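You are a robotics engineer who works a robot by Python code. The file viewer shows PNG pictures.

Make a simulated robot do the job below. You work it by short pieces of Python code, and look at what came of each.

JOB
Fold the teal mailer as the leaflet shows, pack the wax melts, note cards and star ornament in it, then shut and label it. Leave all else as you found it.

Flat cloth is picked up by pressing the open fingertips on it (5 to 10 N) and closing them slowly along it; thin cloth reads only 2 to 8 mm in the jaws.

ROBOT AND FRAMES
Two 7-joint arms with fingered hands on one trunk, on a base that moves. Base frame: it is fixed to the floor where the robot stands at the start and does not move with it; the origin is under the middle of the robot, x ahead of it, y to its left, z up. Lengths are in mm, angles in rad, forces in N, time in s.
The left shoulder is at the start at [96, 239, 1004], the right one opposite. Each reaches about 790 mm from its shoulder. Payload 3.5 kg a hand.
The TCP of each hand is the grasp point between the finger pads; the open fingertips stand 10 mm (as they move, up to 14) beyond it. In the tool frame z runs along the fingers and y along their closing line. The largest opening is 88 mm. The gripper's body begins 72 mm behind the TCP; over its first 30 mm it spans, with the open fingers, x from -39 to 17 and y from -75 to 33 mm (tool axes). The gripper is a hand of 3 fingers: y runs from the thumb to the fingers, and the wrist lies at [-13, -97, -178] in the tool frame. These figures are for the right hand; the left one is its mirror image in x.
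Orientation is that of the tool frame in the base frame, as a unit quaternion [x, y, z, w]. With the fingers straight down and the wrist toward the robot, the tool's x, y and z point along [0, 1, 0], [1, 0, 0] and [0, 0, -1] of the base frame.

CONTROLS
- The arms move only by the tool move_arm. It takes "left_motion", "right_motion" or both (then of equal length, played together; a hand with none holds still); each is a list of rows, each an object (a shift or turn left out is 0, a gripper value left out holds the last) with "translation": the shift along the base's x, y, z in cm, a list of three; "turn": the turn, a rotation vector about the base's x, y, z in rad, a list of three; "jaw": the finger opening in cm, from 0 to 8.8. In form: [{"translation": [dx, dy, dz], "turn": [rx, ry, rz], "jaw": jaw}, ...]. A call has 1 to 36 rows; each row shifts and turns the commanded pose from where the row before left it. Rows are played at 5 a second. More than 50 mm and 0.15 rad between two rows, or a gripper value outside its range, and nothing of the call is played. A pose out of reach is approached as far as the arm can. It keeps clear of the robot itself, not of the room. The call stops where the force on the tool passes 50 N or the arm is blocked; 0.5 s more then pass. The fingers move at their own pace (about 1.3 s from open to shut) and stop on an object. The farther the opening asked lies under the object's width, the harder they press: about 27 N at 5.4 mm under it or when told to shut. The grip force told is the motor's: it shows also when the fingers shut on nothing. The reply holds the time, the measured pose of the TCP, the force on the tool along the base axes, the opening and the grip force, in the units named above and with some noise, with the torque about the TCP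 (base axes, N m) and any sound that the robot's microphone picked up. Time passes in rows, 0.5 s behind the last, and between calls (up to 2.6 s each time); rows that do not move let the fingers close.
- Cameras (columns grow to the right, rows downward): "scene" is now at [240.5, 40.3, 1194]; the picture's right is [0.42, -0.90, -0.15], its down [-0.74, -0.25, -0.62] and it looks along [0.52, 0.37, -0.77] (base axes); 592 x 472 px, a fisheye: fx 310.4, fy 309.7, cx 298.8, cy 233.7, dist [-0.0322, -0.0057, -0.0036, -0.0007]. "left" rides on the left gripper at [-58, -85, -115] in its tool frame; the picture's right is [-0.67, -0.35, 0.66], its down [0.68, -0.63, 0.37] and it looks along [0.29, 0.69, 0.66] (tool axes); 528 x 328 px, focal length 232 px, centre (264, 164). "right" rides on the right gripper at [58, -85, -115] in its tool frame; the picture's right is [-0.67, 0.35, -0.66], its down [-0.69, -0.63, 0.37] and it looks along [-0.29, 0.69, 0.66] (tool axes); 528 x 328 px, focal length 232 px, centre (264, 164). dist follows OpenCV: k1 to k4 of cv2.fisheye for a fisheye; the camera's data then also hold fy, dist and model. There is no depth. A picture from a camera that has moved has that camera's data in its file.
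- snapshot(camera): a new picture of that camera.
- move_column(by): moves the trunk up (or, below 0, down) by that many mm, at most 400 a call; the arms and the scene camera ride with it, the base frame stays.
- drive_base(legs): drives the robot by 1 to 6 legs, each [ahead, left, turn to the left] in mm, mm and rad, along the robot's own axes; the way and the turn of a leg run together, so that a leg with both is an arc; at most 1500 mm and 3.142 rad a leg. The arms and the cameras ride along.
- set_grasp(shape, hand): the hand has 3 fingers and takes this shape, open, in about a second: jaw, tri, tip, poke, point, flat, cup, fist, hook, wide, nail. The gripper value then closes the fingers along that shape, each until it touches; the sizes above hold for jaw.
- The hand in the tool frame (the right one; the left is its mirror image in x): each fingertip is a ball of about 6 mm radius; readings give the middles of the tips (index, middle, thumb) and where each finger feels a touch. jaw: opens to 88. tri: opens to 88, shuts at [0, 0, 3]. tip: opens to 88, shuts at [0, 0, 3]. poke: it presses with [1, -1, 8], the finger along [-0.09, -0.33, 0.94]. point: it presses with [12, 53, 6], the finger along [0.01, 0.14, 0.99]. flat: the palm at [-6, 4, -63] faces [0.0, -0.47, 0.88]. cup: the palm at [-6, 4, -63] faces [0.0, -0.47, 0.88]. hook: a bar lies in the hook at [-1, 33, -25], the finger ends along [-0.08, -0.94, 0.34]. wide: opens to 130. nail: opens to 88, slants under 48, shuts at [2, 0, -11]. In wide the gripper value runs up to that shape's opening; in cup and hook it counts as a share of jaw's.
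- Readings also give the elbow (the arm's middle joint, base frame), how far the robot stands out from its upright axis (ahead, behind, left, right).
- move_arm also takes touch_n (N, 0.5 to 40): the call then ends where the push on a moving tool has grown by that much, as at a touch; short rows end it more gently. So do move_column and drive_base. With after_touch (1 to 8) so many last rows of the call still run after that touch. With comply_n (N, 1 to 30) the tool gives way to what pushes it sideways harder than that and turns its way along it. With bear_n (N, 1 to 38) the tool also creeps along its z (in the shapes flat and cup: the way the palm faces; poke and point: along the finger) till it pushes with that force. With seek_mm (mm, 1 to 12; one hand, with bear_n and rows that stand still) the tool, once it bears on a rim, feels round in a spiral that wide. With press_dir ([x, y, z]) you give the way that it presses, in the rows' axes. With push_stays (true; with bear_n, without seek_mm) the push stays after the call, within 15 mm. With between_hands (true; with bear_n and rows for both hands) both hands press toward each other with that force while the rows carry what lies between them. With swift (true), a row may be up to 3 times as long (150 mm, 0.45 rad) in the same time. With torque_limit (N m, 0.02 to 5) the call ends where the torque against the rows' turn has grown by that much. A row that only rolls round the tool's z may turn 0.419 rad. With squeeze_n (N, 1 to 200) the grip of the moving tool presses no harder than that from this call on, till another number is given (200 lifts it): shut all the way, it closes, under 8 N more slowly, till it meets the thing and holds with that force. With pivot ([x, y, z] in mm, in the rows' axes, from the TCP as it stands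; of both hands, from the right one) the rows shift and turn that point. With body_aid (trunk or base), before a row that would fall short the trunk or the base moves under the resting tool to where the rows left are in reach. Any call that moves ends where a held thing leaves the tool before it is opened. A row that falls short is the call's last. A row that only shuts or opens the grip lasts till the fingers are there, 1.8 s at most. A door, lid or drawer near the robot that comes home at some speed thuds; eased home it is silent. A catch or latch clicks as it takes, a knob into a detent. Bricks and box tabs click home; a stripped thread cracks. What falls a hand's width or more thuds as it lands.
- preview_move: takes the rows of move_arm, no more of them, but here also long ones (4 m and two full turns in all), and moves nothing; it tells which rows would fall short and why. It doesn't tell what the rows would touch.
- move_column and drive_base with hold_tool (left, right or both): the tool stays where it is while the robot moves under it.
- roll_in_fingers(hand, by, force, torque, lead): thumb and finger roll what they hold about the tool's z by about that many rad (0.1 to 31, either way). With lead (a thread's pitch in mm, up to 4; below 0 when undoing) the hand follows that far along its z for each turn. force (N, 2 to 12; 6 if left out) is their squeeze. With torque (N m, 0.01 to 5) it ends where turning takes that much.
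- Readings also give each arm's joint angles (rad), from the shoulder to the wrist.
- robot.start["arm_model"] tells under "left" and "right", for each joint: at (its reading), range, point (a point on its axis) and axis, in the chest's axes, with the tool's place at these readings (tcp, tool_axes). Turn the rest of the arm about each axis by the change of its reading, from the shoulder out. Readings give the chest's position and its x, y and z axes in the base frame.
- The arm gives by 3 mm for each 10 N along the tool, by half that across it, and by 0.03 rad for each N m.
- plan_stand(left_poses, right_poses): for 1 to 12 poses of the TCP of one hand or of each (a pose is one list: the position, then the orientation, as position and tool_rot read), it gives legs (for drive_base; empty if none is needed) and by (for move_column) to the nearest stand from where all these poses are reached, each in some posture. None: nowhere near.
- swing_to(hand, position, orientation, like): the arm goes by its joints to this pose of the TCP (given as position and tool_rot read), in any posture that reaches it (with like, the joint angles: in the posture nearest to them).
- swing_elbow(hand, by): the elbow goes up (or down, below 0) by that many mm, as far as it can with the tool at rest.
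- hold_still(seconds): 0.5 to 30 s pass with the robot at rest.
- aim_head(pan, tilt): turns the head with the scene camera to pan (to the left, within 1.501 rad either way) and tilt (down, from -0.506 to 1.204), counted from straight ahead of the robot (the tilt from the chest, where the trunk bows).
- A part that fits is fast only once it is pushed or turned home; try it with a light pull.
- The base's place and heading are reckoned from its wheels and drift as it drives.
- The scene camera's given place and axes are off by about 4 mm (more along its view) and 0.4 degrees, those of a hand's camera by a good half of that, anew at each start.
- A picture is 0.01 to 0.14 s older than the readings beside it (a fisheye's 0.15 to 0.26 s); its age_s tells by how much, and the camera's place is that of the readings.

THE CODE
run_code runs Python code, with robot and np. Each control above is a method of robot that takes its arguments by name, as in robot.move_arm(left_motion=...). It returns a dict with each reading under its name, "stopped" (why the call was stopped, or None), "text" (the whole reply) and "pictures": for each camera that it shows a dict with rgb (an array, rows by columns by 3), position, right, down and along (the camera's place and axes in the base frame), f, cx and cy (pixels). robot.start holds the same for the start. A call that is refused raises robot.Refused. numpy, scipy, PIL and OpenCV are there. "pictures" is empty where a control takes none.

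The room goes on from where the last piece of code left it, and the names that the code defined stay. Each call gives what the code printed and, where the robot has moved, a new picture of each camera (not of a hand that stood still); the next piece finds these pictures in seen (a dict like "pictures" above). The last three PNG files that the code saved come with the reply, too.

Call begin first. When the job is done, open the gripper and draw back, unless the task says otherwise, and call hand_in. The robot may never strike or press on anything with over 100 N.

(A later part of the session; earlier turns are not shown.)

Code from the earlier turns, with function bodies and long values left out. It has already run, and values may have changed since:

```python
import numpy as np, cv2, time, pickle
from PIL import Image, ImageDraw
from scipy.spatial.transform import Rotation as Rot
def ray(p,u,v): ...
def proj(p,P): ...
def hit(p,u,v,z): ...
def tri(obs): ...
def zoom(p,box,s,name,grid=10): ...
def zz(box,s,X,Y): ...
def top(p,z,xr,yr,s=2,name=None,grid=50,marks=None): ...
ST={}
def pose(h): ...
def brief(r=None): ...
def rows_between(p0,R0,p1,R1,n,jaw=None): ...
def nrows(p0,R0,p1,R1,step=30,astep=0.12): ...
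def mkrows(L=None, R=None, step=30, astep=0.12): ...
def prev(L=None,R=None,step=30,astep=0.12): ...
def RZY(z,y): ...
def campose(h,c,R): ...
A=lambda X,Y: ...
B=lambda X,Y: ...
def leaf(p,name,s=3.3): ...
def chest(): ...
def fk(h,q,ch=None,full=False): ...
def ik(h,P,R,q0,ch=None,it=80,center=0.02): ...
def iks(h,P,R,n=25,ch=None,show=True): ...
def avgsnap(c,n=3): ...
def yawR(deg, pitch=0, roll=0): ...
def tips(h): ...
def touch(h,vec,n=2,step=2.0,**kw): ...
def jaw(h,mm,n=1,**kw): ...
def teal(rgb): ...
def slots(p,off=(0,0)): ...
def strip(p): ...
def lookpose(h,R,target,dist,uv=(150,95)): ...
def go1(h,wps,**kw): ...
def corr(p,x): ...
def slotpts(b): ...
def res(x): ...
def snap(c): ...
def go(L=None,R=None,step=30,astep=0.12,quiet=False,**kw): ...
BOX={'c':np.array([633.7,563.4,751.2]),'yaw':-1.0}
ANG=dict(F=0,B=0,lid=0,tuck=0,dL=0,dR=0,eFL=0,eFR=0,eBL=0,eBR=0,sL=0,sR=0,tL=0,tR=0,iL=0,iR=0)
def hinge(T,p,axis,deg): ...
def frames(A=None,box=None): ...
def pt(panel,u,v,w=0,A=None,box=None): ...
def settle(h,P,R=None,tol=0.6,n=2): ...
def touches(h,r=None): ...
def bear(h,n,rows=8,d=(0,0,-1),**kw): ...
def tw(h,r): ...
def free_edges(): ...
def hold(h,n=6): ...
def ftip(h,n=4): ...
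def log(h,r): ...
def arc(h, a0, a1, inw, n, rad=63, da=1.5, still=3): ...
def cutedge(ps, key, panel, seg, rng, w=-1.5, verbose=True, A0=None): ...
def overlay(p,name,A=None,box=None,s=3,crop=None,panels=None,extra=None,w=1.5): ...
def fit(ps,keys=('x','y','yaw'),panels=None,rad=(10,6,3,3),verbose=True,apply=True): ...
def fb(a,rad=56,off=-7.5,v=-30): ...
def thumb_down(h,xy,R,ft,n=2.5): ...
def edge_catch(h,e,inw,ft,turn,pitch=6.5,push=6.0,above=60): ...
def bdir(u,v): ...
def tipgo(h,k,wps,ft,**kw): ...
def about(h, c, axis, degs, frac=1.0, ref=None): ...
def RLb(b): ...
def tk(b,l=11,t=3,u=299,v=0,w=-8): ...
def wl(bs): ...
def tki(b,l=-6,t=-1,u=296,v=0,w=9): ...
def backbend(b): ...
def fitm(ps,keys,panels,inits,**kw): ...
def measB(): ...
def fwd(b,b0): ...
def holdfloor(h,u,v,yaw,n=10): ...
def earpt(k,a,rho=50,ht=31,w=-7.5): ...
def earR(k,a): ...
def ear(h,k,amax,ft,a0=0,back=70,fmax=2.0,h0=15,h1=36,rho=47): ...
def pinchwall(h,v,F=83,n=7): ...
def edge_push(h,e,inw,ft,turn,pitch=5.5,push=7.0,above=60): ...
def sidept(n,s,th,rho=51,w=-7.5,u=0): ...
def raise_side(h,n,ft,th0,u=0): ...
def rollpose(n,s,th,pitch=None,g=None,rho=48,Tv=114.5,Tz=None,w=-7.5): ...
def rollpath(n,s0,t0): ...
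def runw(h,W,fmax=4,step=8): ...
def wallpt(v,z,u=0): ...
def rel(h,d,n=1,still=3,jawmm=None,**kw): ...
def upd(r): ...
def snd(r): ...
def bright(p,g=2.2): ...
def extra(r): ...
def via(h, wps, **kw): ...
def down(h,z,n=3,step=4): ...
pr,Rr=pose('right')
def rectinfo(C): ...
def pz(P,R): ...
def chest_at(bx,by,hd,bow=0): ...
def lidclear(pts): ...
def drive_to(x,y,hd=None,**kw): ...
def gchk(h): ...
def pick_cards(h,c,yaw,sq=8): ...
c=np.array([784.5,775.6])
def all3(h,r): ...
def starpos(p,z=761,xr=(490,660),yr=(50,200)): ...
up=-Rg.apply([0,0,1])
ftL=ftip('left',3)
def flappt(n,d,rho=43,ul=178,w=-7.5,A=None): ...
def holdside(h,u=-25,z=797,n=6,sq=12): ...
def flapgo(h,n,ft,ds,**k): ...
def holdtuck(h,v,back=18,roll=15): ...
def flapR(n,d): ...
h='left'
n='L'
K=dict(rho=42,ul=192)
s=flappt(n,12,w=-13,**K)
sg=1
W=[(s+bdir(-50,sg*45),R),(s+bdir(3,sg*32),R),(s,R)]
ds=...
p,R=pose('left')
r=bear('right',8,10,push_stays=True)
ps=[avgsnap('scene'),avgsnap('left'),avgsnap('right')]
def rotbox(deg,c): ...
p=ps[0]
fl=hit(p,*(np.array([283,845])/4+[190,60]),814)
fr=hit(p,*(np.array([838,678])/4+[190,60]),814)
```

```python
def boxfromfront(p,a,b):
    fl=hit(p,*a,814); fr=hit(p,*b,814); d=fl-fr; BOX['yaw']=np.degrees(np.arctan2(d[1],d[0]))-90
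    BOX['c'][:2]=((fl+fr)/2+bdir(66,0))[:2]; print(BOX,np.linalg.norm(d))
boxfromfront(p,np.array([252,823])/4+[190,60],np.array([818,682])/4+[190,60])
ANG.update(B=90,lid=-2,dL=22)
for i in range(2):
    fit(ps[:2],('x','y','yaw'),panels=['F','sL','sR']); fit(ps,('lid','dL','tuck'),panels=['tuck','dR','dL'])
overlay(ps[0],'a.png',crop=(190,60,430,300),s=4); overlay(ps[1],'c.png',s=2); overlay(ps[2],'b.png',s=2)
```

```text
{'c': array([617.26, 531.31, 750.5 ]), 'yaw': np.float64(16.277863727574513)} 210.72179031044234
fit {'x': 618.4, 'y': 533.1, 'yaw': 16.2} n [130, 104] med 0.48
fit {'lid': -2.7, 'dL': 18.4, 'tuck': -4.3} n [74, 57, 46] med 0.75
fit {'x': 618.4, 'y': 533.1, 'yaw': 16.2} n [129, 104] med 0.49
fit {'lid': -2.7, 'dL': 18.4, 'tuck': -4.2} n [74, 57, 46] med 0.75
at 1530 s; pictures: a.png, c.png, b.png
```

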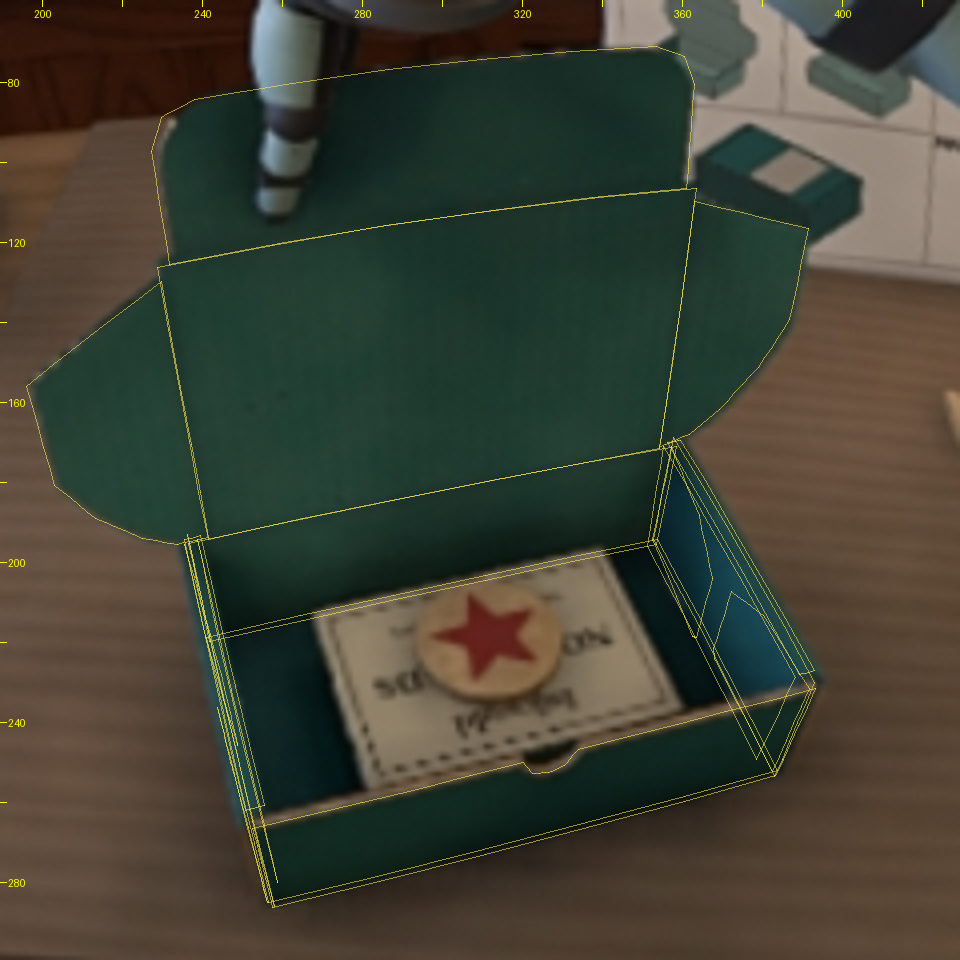

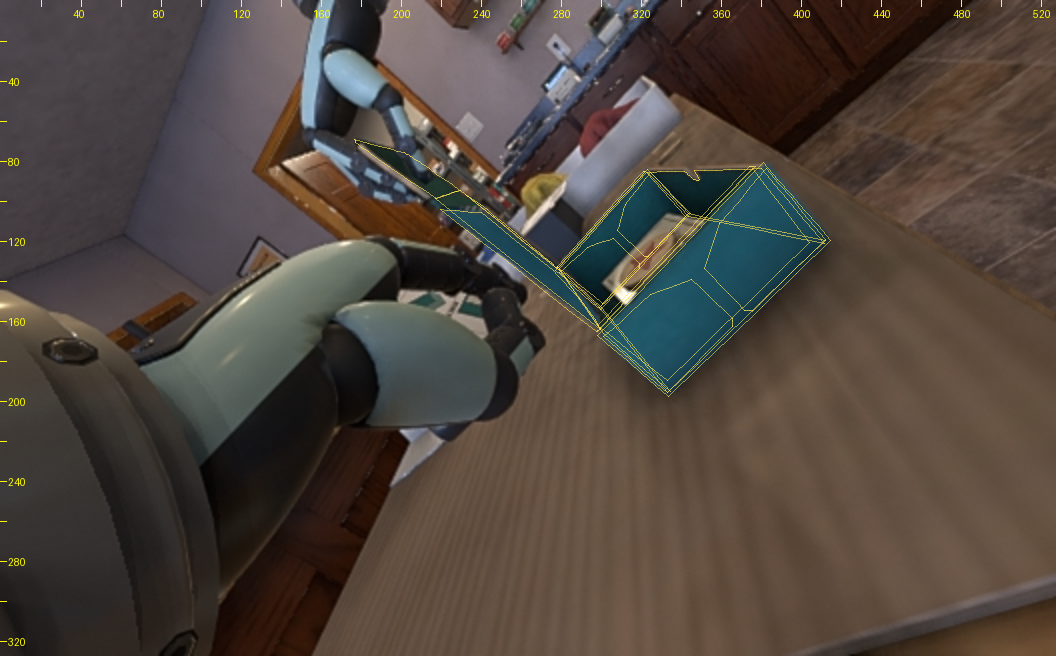

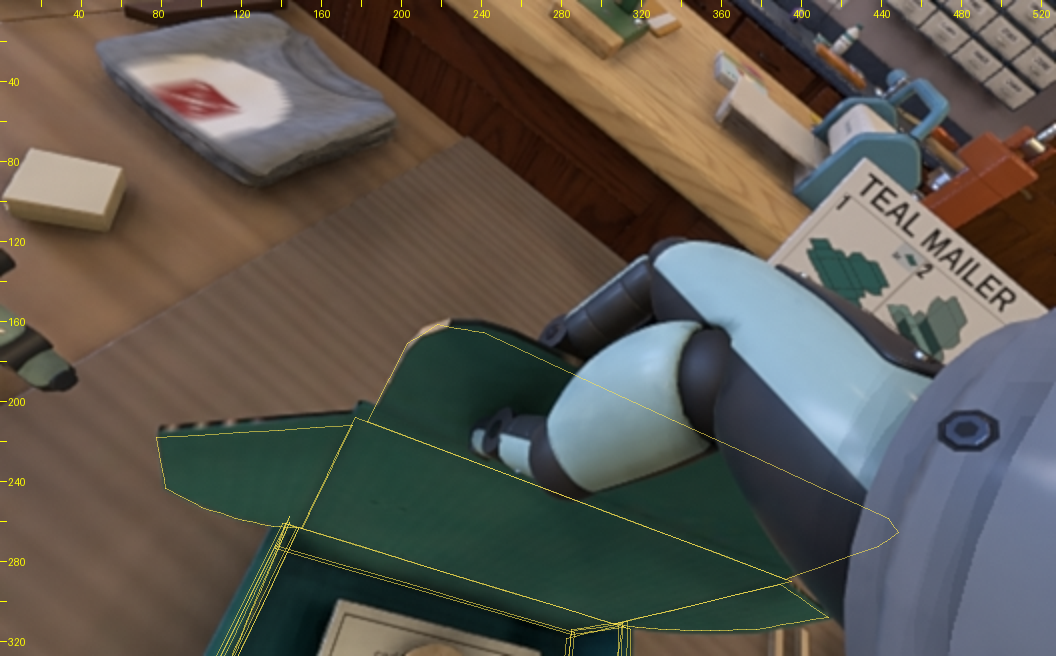

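```python
s=flappt(n,13,w=-12,**K); R=flapR(n,13)
for w in [(s+bdir(3,sg*32),R),(s,R)]: tipgo(h,0,[w],ftL,quiet=True)
y0=BOX['yaw']
for ds in ((22,30,38),(46,54),(62,70)):
    f=flapgo(h,n,ftL,ds,**K); p=snap('scene'); fit([p],('x','y','yaw'),panels=['F','sL','sR'])
    if f>5 or BOX['yaw']-y0>6: break
ANG['dL']=ds[-1]-5; ps=[avgsnap('scene'),avgsnap('right')]; fit(ps,('lid','dL'),panels=['dR','dL'])
overlay(ps[0],'a.png',crop=(190,60,430,300),s=4); overlay(ps[1],'b.png',s=2); zoom(avgsnap('left'),(250,110,370,230),7,'c.png')
```

```text
38 [1.54, 1.52, 0.25] [[629.0, 672.5, 875.8], None, None] oF [-0.05, -1.73, 7.46]
fit {'x': 614.8, 'y': 533.9, 'yaw': 13.6} n [122] med 0.83
54 [0.5, 2.59, -0.11] [[620.7, 660.3, 874.4], None, None] oF [0.5, -2.24, 8.33]
fit {'x': 614.7, 'y': 533.8, 'yaw': 13.5} n [120] med 0.68
70 [0.61, 1.84, -1.12] [[616.8, 649.8, 877.0], None, None] oF [0.02, -1.71, 7.4]
fit {'x': 614.6, 'y': 534.0, 'yaw': 13.6} n [121] med 0.8
fit {'lid': -4.5, 'dL': 69.5} n [39, 26] med 0.73
at 1536 s; pictures: scene, left, a.png, b.png, c.png
```

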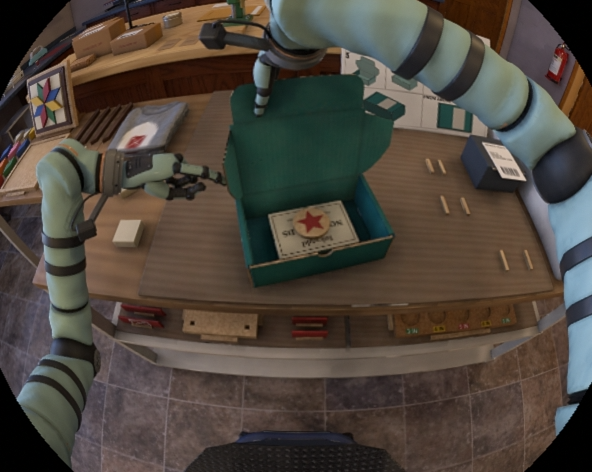

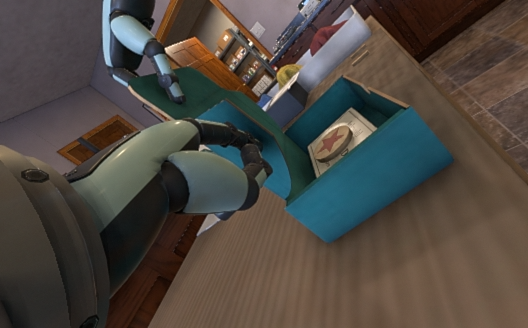

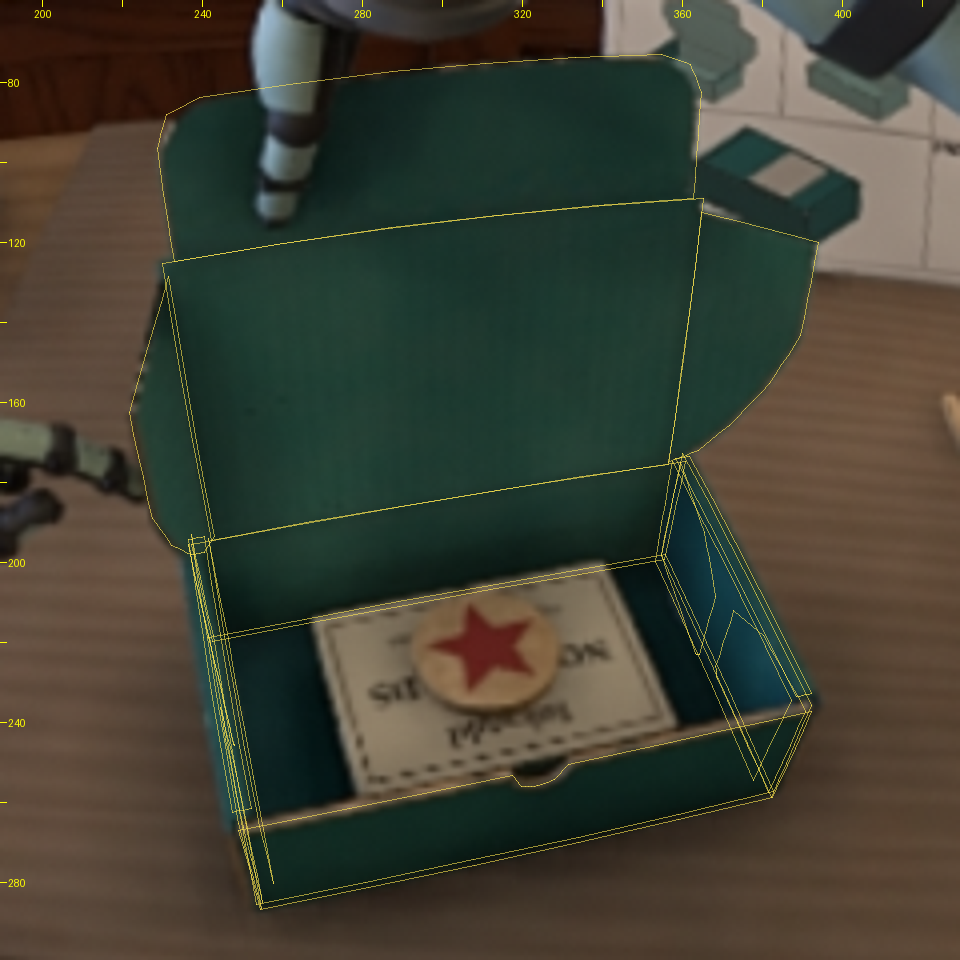

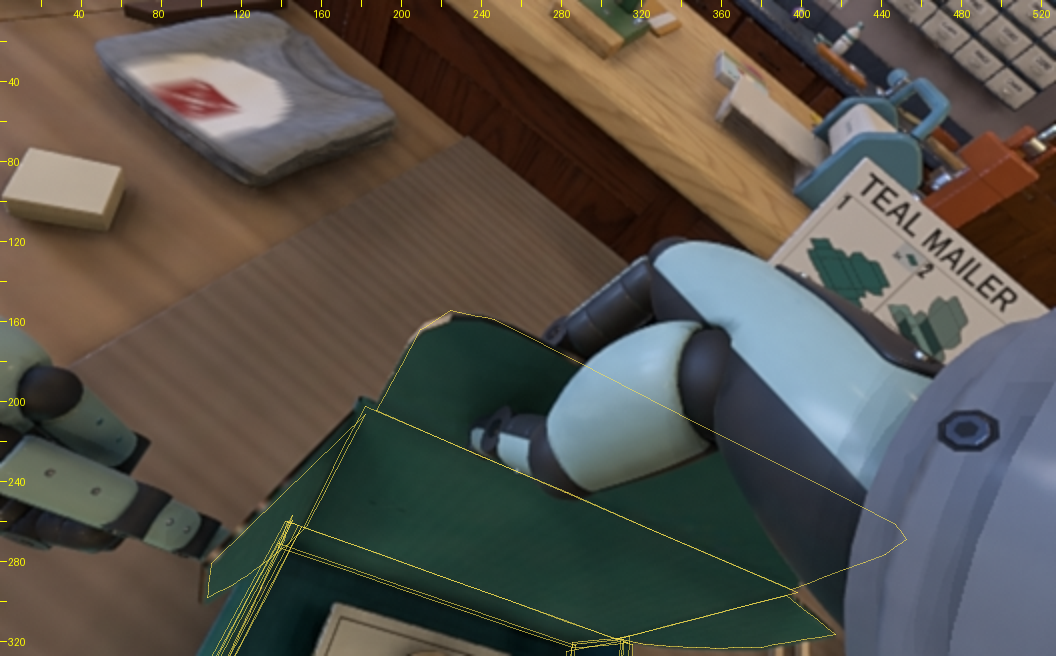

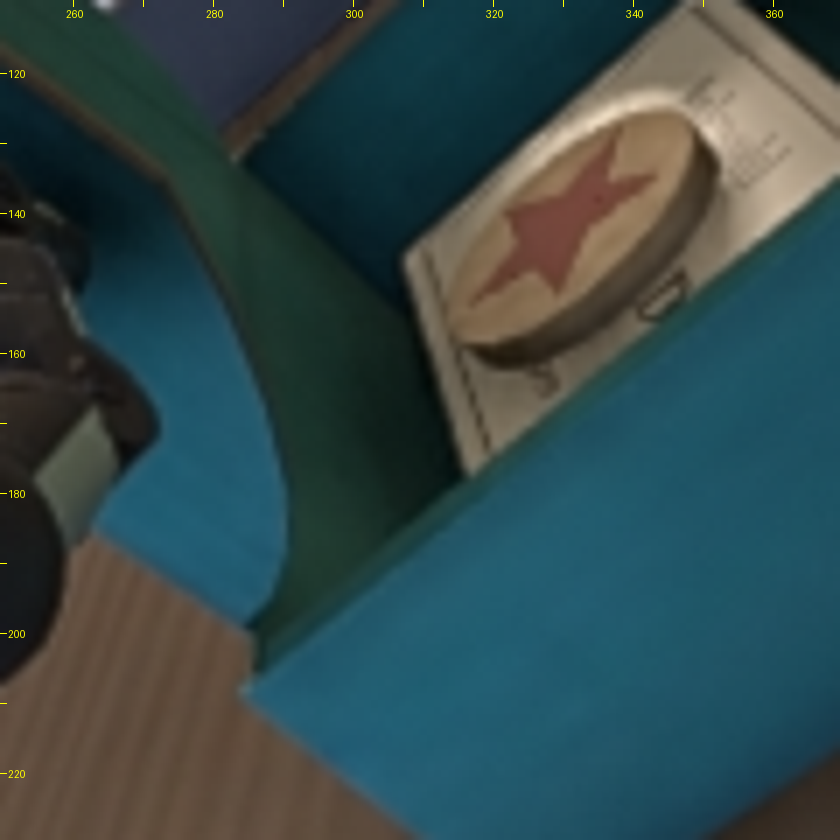

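```python
ANG['lid']=-3.5
for ds in ((78,86,94),(102,110,118),(126,134)):
    f=flapgo(h,n,ftL,ds,**K)
    if f>5: break
ANG['dL']=ds[-1]; ps=[avgsnap('scene'),avgsnap('right'),avgsnap('left')]; fit(ps[:1],('x','y','yaw'),panels=['F','sL','sR']); overlay(ps[1],'b.png',s=2)
flapgo(h,n,ftL,(120,105,90,75,65),**K)
p,R=pose('left'); via('left',[(p+bdir(-15,45)+[0,0,10],R)],step=10); upd(robot.hold_still(seconds=1))
ANG['dL']=90; ps=[avgsnap('scene'),avgsnap('right'),avgsnap('left')]; fit(ps,('dL',),panels=['dL']); print(pose('right')[0],ST['right_mean force'])
overlay(ps[0],'a.png',crop=(190,60,430,300),s=4); overlay(ps[1],'c.png',s=2)
```

```text
94 [-0.07, 1.76, 0.24] [[623.4, 633.2, 877.9], None, None] oF [0.26, -1.6, 8.54]
118 [-0.72, 1.92, 0.23] [[629.0, 618.7, 877.7], None, None] oF [0.65, -1.54, 8.48]
134 [-1.75, 2.67, 0.0] [[636.9, 610.4, 876.9], None, None] oF [0.67, -1.89, 8.62]
fit {'x': 614.5, 'y': 533.8, 'yaw': 13.6} n [120] med 0.64
65 [-0.09, 0.03, 0.06] None oF [0.18, -0.7, 8.76]
fit {'dL': 95.9} n [5, 20, 6] med 1.0
[678.3 606.6 960.2] [0.61, -0.59, 8.62]
at 1545 s; pictures: scene, left, b.png, a.png, c.png
```

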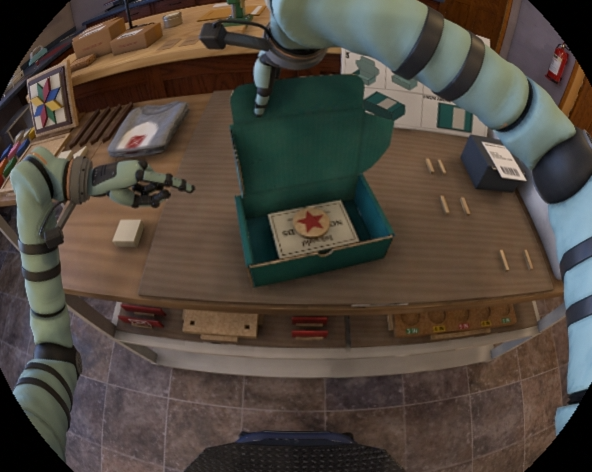

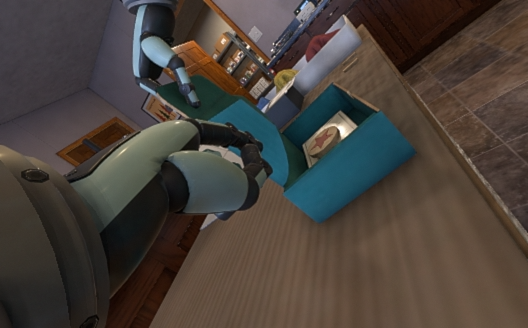

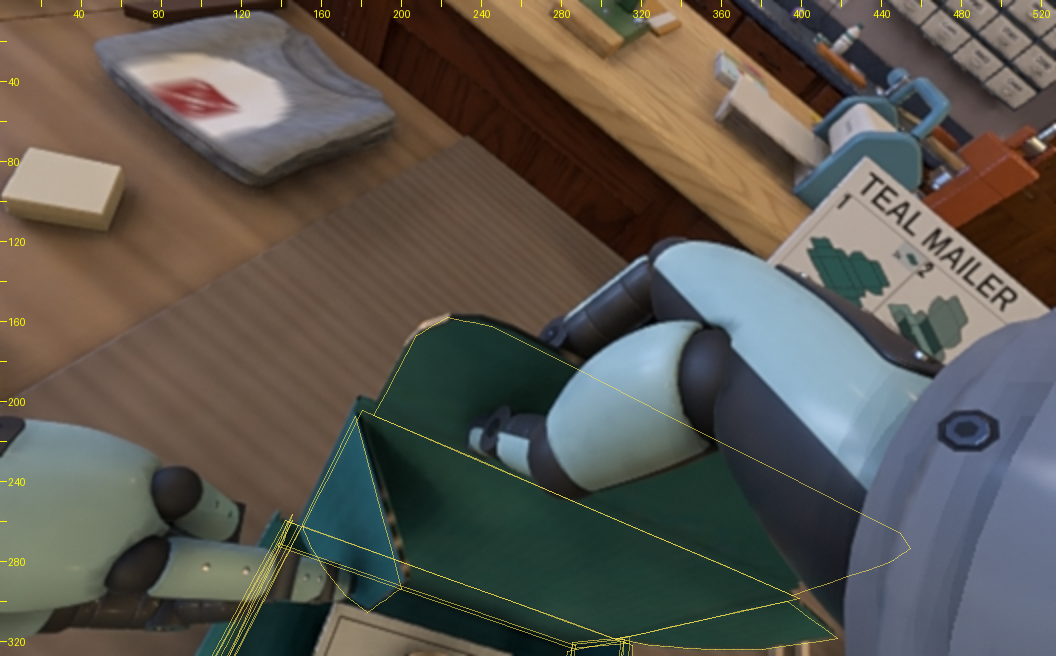

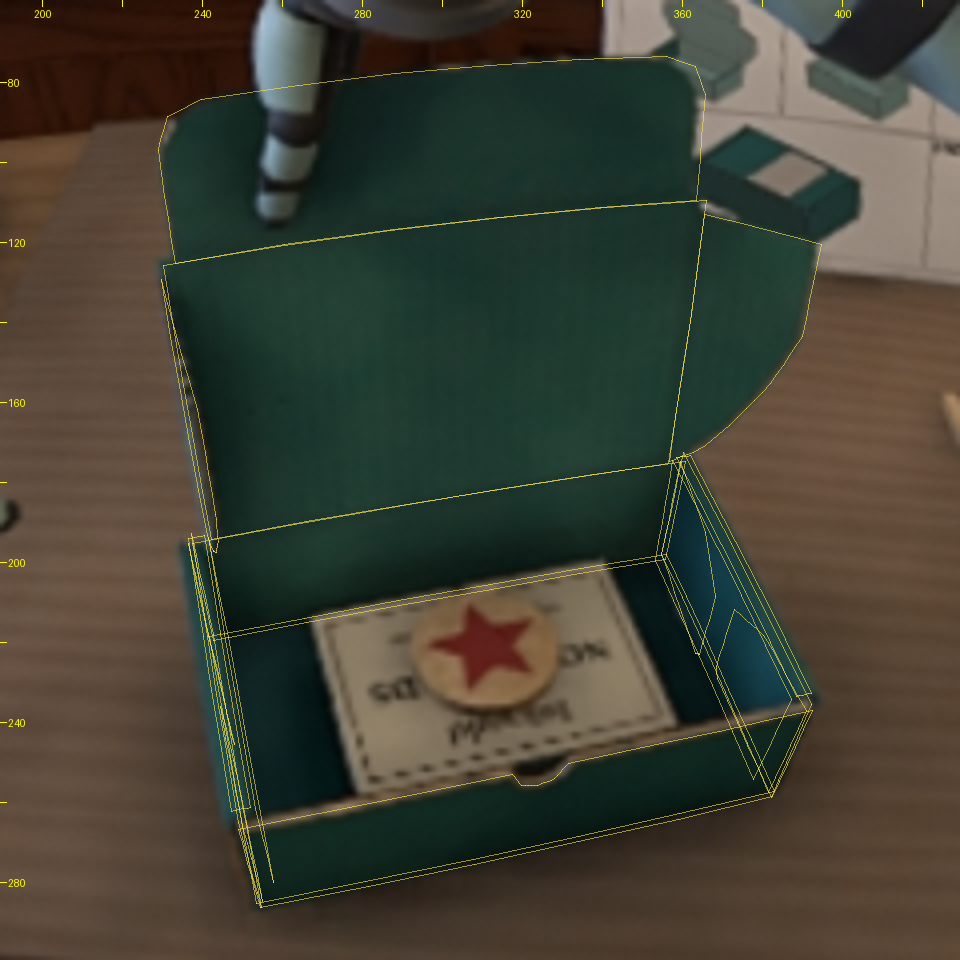

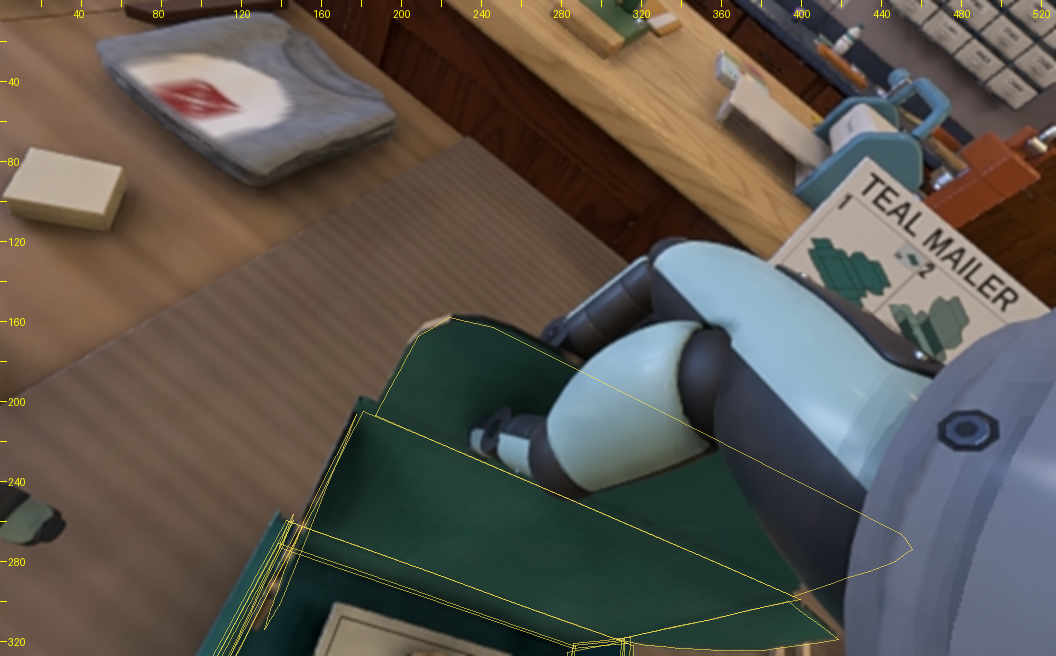

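```python
r=rel('right',[0,0,2.0],n=2,still=3)
via('left',[(np.array([540,740,880.]),yawR(BOX['yaw']-90))]); upd(robot.set_grasp(shape='jaw',hand='left')); jaw('left',32,3); upd(robot.hold_still(seconds=0.5))
h='left'; Rw=yawR(BOX['yaw']-90); g=wallpt(103.5,797,u=-40); print(g,ST['left_finger_gap'],pt('dL',190,150))
r=via(h,[(np.r_[g[:2],845],Rw)]); settle(h,np.r_[g[:2],845],Rw,n=1)
r=down(h,797,n=2.5,step=5); assert not r['stopped']
r=jaw(h,0,2,squeeze_n=8); gchk(h)
c=pose('right')[0]; dy=-1.5-BOX['yaw']; degs=np.linspace(0,dy,5)[1:]
pr,Rr=pose('right')
r=go(L=about('left',c,[0,0,1],degs),R=[(pr,Rot.from_euler('z',d*5/15,degrees=True)*Rr) for d in degs],step=4,quiet=True); gchk(h)
rotbox(dy,c)
r=jaw(h,32,3); rel(h,[0,0,55],n=4,still=1); via('left',[(np.array([540,760,890.]),yawR(-70))])
r=jaw('right',40,3); up=-pose('right')[1].apply([0,0,1]); r=rel('right',up*75,n=5,still=1)
via('right',[(np.array([600,480,1035.]),yawR(20)),(np.array([570,340,960.]),yawR(60)),(np.array([580,300,890.]),yawR(70,15))])
upd(robot.set_grasp(shape='point',hand='right')); ftR=ftip('right',3)
ps=[avgsnap('scene'),avgsnap('right'),avgsnap('left')]
for i in range(2):
    fit(ps,('x','y','yaw'),panels=['F','sL','sR']); fit(ps,('B','lid','dR','tuck'),panels=['tuck','dR'])
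overlay(ps[0],'a.png',crop=(190,60,430,300),s=4); overlay(ps[1],'b.png',s=2); overlay(ps[2],'c.png',s=2)
```

```text
[678.4 606.5 960.1] gap 0.1 gf 21.9 F [0.0, -2.1, 4.23] oF [-0.17, -0.15, -0.05] []
[551.34 625.05 797.  ] 30.4 [609.3  626.16 877.64]
Traceback (most recent call last):
  File "code167", line 5, in <module>
    r=down(h,797,n=2.5,step=5); assert not r['stopped']
                                       ^^^^^^^^^^^^^^^^
AssertionError
at 1556 s; pictures: scene, left
```

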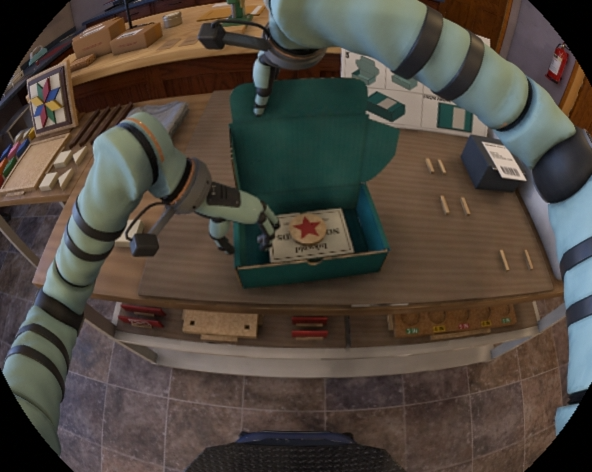

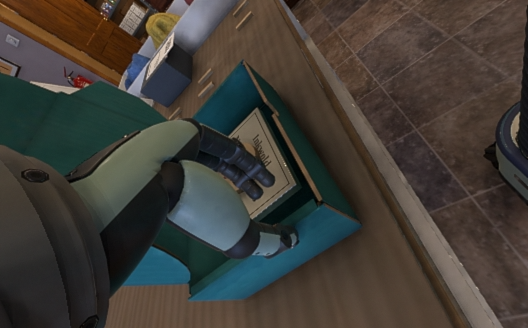

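```python
r=rel('left',[0,0,30],n=3,still=2)
ps=[avgsnap('scene'),avgsnap('left')]
rotbox(-6.5,pose('right')[0])
for i in range(2): fit(ps,('x','y','yaw'),panels=['F','sL','sR'])
overlay(ps[0],'a.png',crop=(190,60,430,300),s=4); overlay(ps[1],'c.png',s=2); print(ST['right_mean force'])
```

```text
[552.2 626.2 850.2] gap 30.9 gf 0.1 F [0.18, 0.28, 0.49] oF [-0.82, 0.57, 2.22] []
fit {'x': 601.1, 'y': 541.2, 'yaw': 7.8} n [129, 141] med 0.47
fit {'x': 601.2, 'y': 541.2, 'yaw': 7.8} n [129, 141] med 0.5
[-0.82, 0.57, 2.22]
at 1557 s; pictures: scene, left, a.png, c.png
```

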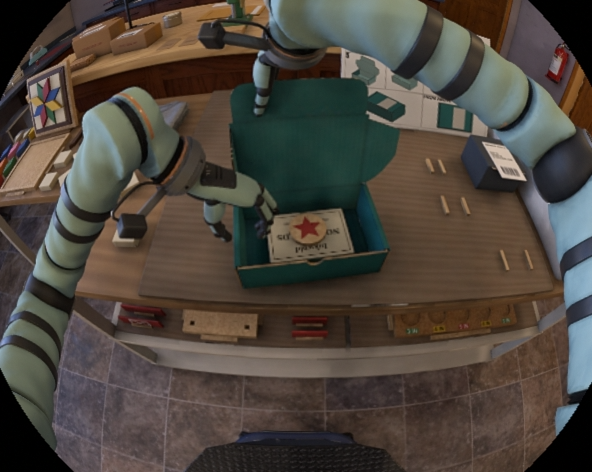

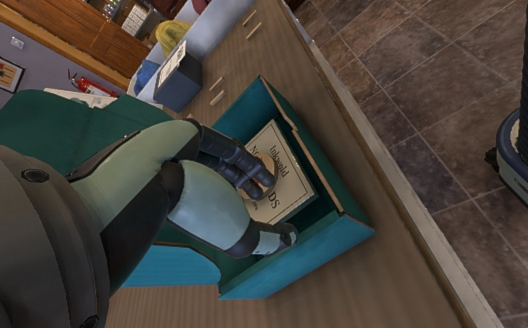

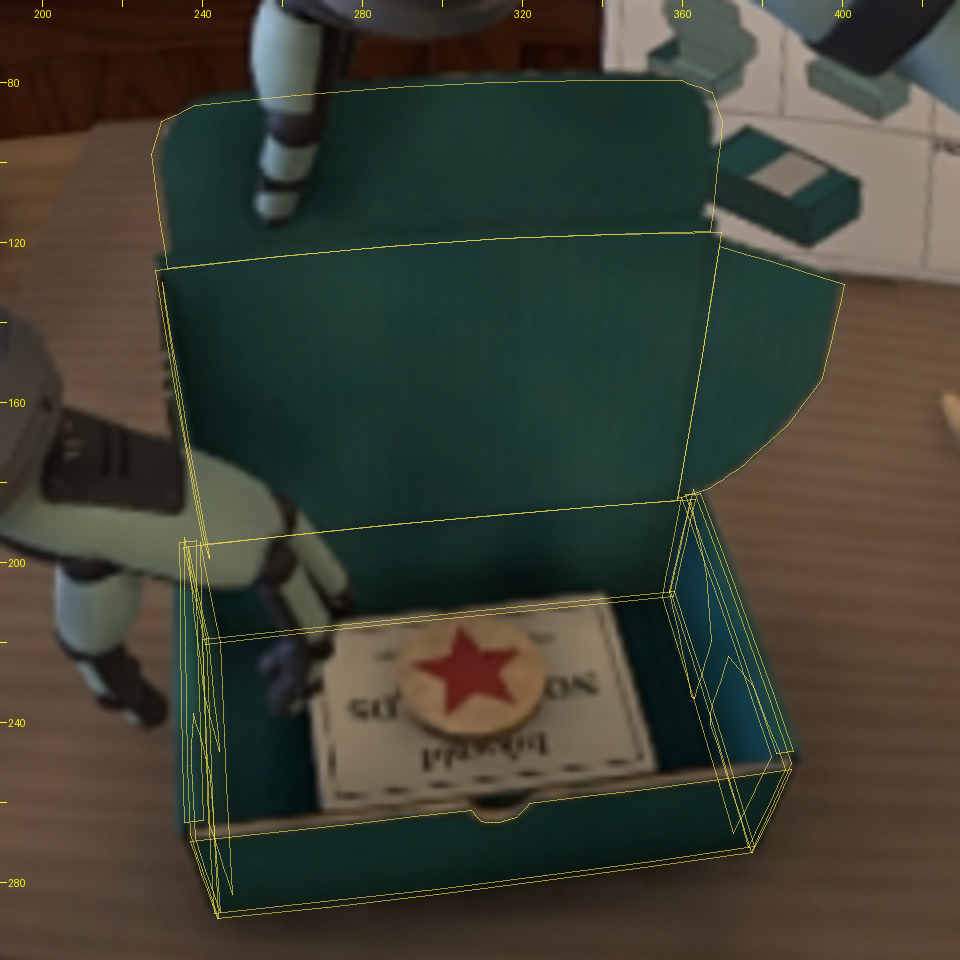

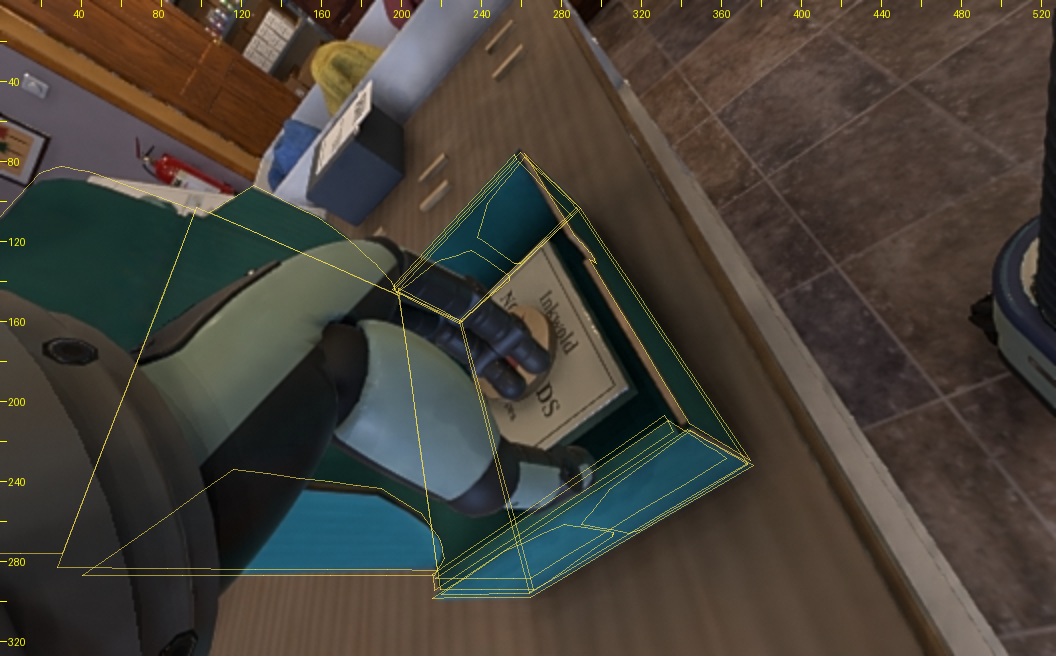

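```python
h='left'; Rw=yawR(BOX['yaw']-90); g=wallpt(103.5,797,u=-38)
r=via(h,[(np.r_[g[:2],845],Rw)]); settle(h,np.r_[g[:2],845],Rw,n=1)
r=down(h,797,n=2.5,step=5); assert not r['stopped']
r=jaw(h,0,2,squeeze_n=8); gchk(h)
c=pose('right')[0]; dy=-1-BOX['yaw']; fr=np.linspace(0,1,5)[1:]
pr,Rr=pose('right')
L=[(p_+[20*f,-3*f,0],R_) for (p_,R_),f in zip(about('left',c,[0,0,1],fr*dy),fr)]
r=go(L=L,R=[(pr+[13*f,-3*f,0],Rot.from_euler('z',-5*f,degrees=True)*Rr) for f in fr],step=4,quiet=True); gchk(h)
rotbox(dy,c); BOX['c'][:2]+=[20,-3]
r=jaw('right',40,3); up=-pose('right')[1].apply([0,0,1]); r=rel('right',up*75,n=5,still=1)
r=jaw(h,32,3); rel(h,[0,0,55],n=4,still=1); via('left',[(np.array([540,760,890.]),yawR(-70))])
via('right',[(np.array([600,480,1035.]),yawR(20)),(np.array([570,340,960.]),yawR(60)),(np.array([580,300,890.]),yawR(70,15))])
upd(robot.set_grasp(shape='point',hand='right')); ftR=ftip('right',3)
ps=[avgsnap('scene'),avgsnap('right'),avgsnap('left')]; ANG['F']=91
for i in range(2):
    fit(ps,('x','y','yaw'),panels=['F','sL','sR']); fit(ps,('B','lid','dR','tuck'),panels=['tuck','dR'])
overlay(ps[0],'a.png',crop=(190,60,430,300),s=4); overlay(ps[1],'b.png',s=2); overlay(ps[2],'c.png',s=2)
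```

```text
[548.9 637.8 797.4] gap 1.2 gf 7.7 F [-0.56, -0.41, 1.33] [[-5.8, 1.0, 4.0], [9.1, 0.7, 3.2], [-0.5, -10.0, 2.3]] elb [403.2, 922.9, 812.2] [ 1.02  0.65 -0.33  2.04  1.96 -2.    0.34]
[574.4 655.  797.7] gap 0.9 gf 8.0 F [-0.98, -0.22, 1.81] [[-6.5, 0.9, 3.4], [9.2, 1.8, 3.0], [0.7, -8.8, 2.5]] elb [414.3, 920.6, 820.8] [ 1.07  0.65 -0.3   1.88  2.1  -2.06  0.14]
[ 690.7  584.5 1032.3] gap 39.2 gf 0.2 F None oF None []
[575.1 655.1 851.8] gap 31.9 gf 0.1 F None oF None []
fit {'x': 611.4, 'y': 551.0, 'yaw': -2.5} n [135, 109, 115] med 0.7
fit {'B': 89.0, 'lid': -0.5, 'dR': 0.8, 'tuck': 3.3} n [62, 43, 47] med 0.3
fit {'x': 611.4, 'y': 550.8, 'yaw': -2.4} n [136, 107, 115] med 0.73
fit {'B': 89.2, 'lid': -0.7, 'dR': 0.4, 'tuck': 3.2} n [62, 43, 47] med 0.47
at 1581 s; pictures: scene, right, left, a.png, b.png, c.png
```

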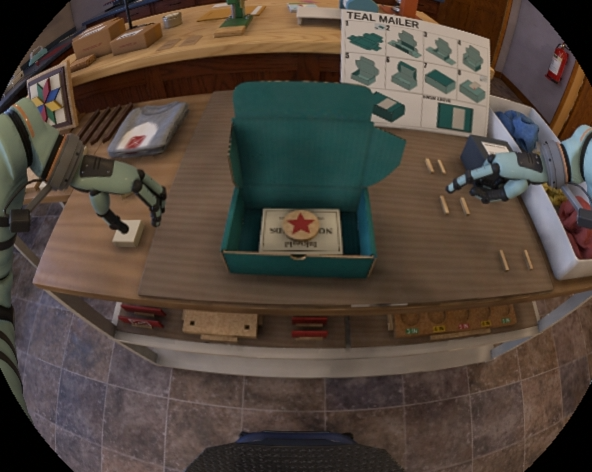

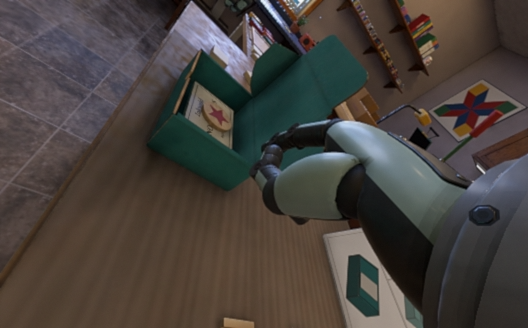

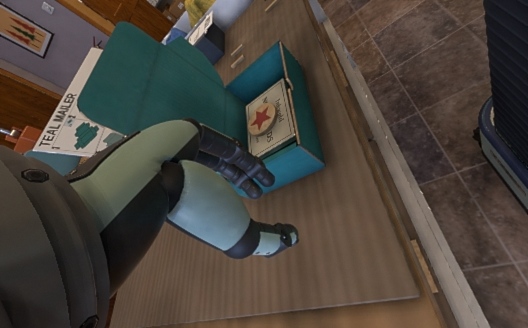

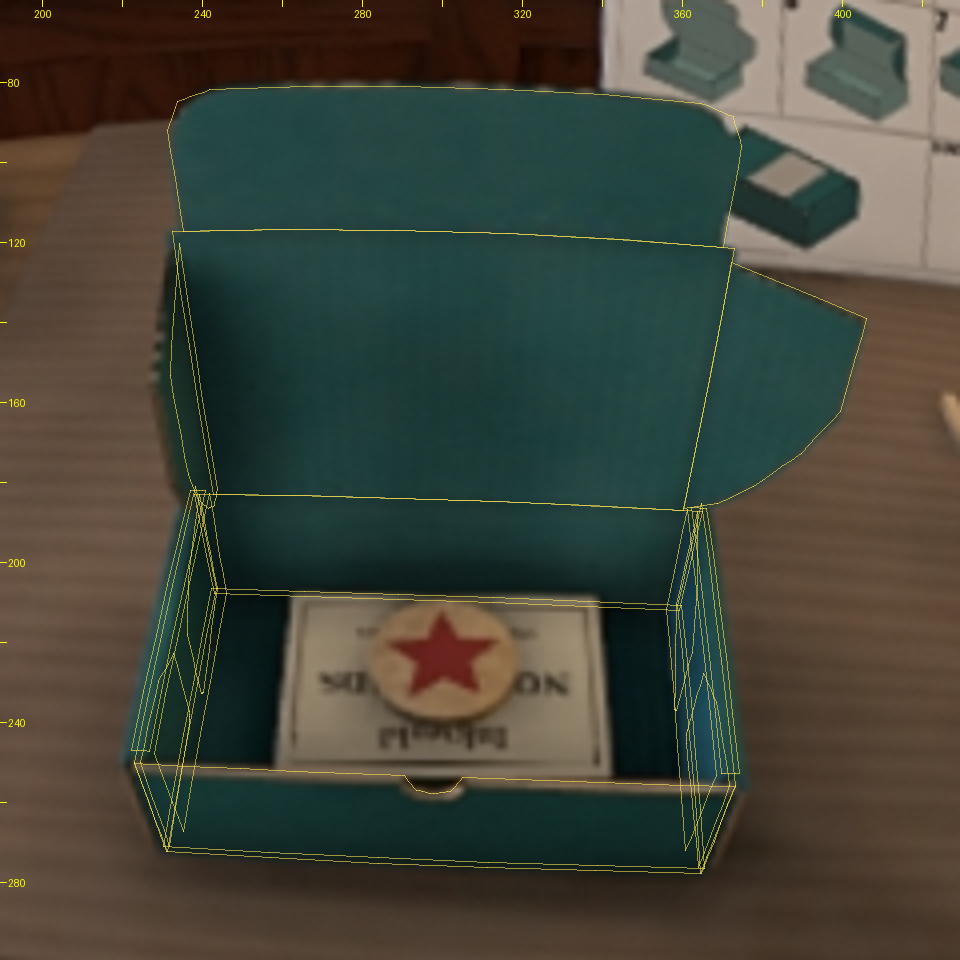

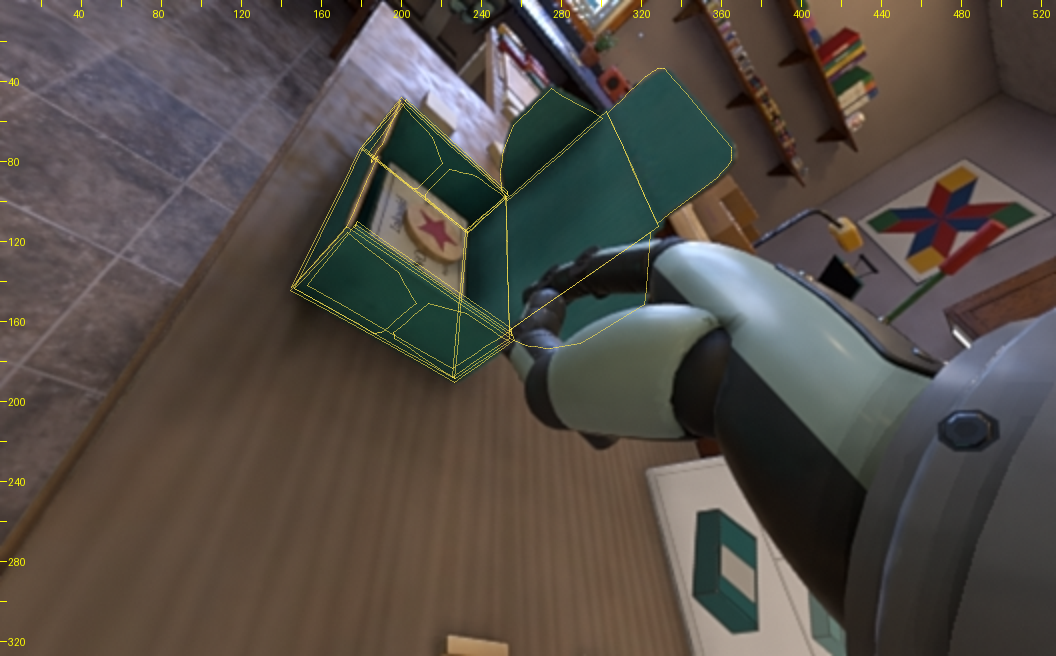

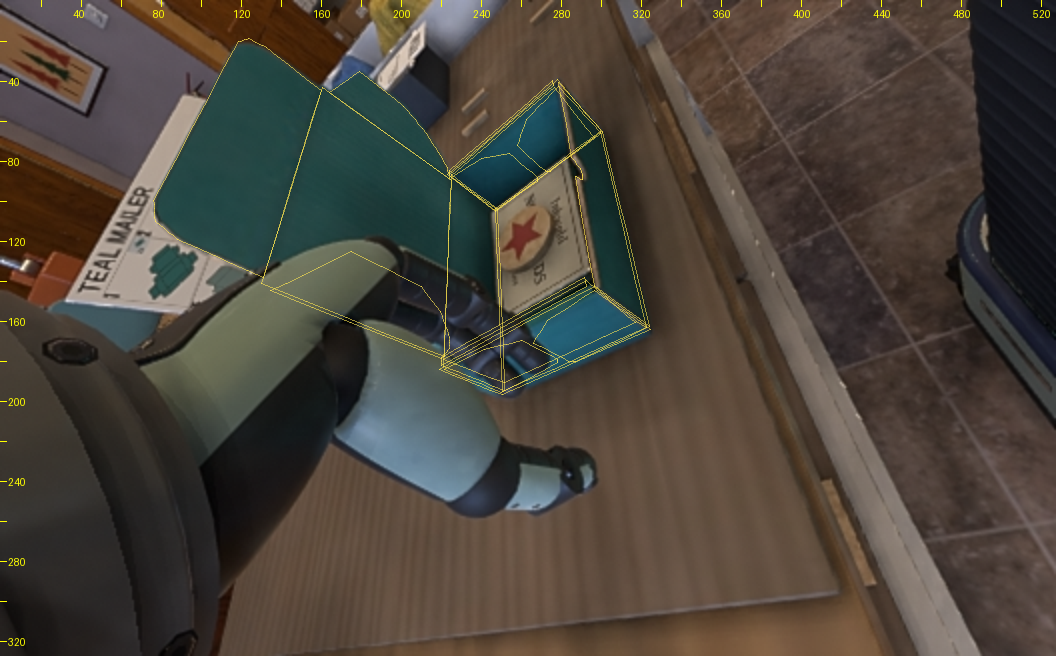

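```python
print(ST['left_elbow'],ST['right_elbow'])
for hh in ('left','right'):
    if ST[hh+'_elbow'][2]<930: upd(robot.swing_elbow(hand=hh,by=950-ST[hh+'_elbow'][2]))
jaw('left',40,2); holdtuck('left',-58,back=4)
r=bear('left',8,10,push_stays=True); print(pose('left')[0],r['left_mean force'])
ps=[avgsnap('scene'),avgsnap('right')]
fit(ps,('x','y','yaw'),panels=['F','sL','sR']); fit(ps,('lid','dR','tuck'),panels=['tuck','dR'])
h='right'; n='R'; sg=-1
s=flappt(n,-4,w=-12,**K); R=flapR(n,0)
W=[(s+bdir(-50,sg*45),R),(s+bdir(3,sg*32),R),(s,R)]
r=prev(R=[(p-R.apply(ftR[0]),R) for p,R in W])
if 'every row' in r['text']:
    for w in W: tipgo(h,0,[w],ftR,quiet=True)
    print(ST['right_elbow']); y0=BOX['yaw']
    for ds in ((4,12,20),(28,36,44),(52,60,68)):
        f=flapgo(h,n,ftR,ds,**K); p=snap('scene'); x=fit([p],('x','y','yaw'),panels=['F','sL','sR'],apply=False)
        if f>5 or abs(x[2]-y0)>6: break
    ANG['dR']=ds[-1]; overlay(avgsnap('scene'),'a.png',crop=(190,60,430,300),s=4); overlay(avgsnap('left'),'b.png',s=2)
```

```text
[365.7, 1022.2, 891.3] [313.5, 54.6, 900.0]
every row is in reach
left fingertips at the last pose, as now bent (base frame): [[703.0, 484.0, 961.0], [704.0, 497.0, 959.0], [650.0, 491.0, 962.0]]
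[679.9 490.2 966. ] gap 0.2 gf 22.0 F [-0.13, 0.28, 0.23] oF [-0.14, 0.08, 0.01] []
[[678.8, 484.4, 964.5], [679.1, 496.4, 962.1], [676.0, 488.9, 964.4]] [495.3, 818.9, 1060.9] [1.998, 0.625, -1.08, 1.506, 1.667, -1.698, 1.89]
[680.  490.  963.8] [0.13, -0.18, 7.56]
fit {'x': 611.4, 'y': 550.5, 'yaw': -3.9} n [123, 112] med 0.9
fit {'lid': -0.4, 'dR': -9.7, 'tuck': 0.6} n [56, 33] med 0.49
every row is in reach
right fingertips at the last pose, as now bent (base frame): [[684.0, 410.0, 875.0], [706.0, 336.0, 891.0], [682.0, 376.0, 882.0]]
[435.4, 162.0, 894.3]
20 [2.93, 0.0, -0.29] [[659.6, 414.5, 874.7], None, None] oF [-0.96, -0.71, 6.92]
fit {'x': 610.6, 'y': 551.2, 'yaw': -4.0} n [127] med 0.7
44 [1.89, -1.21, -0.47] [[641.8, 422.1, 875.3], None, None] oF [-1.19, -0.22, 8.33]
fit {'x': 610.6, 'y': 552.3, 'yaw': -1.2} n [119] med 0.75
68 [1.47, -1.68, -0.47] [[631.0, 436.6, 875.2], None, None] oF [-0.49, 0.06, 7.31]
fit {'x': 610.6, 'y': 552.3, 'yaw': -1.2} n [123] med 0.85
at 1609 s; pictures: scene, right, left, a.png, b.png
```

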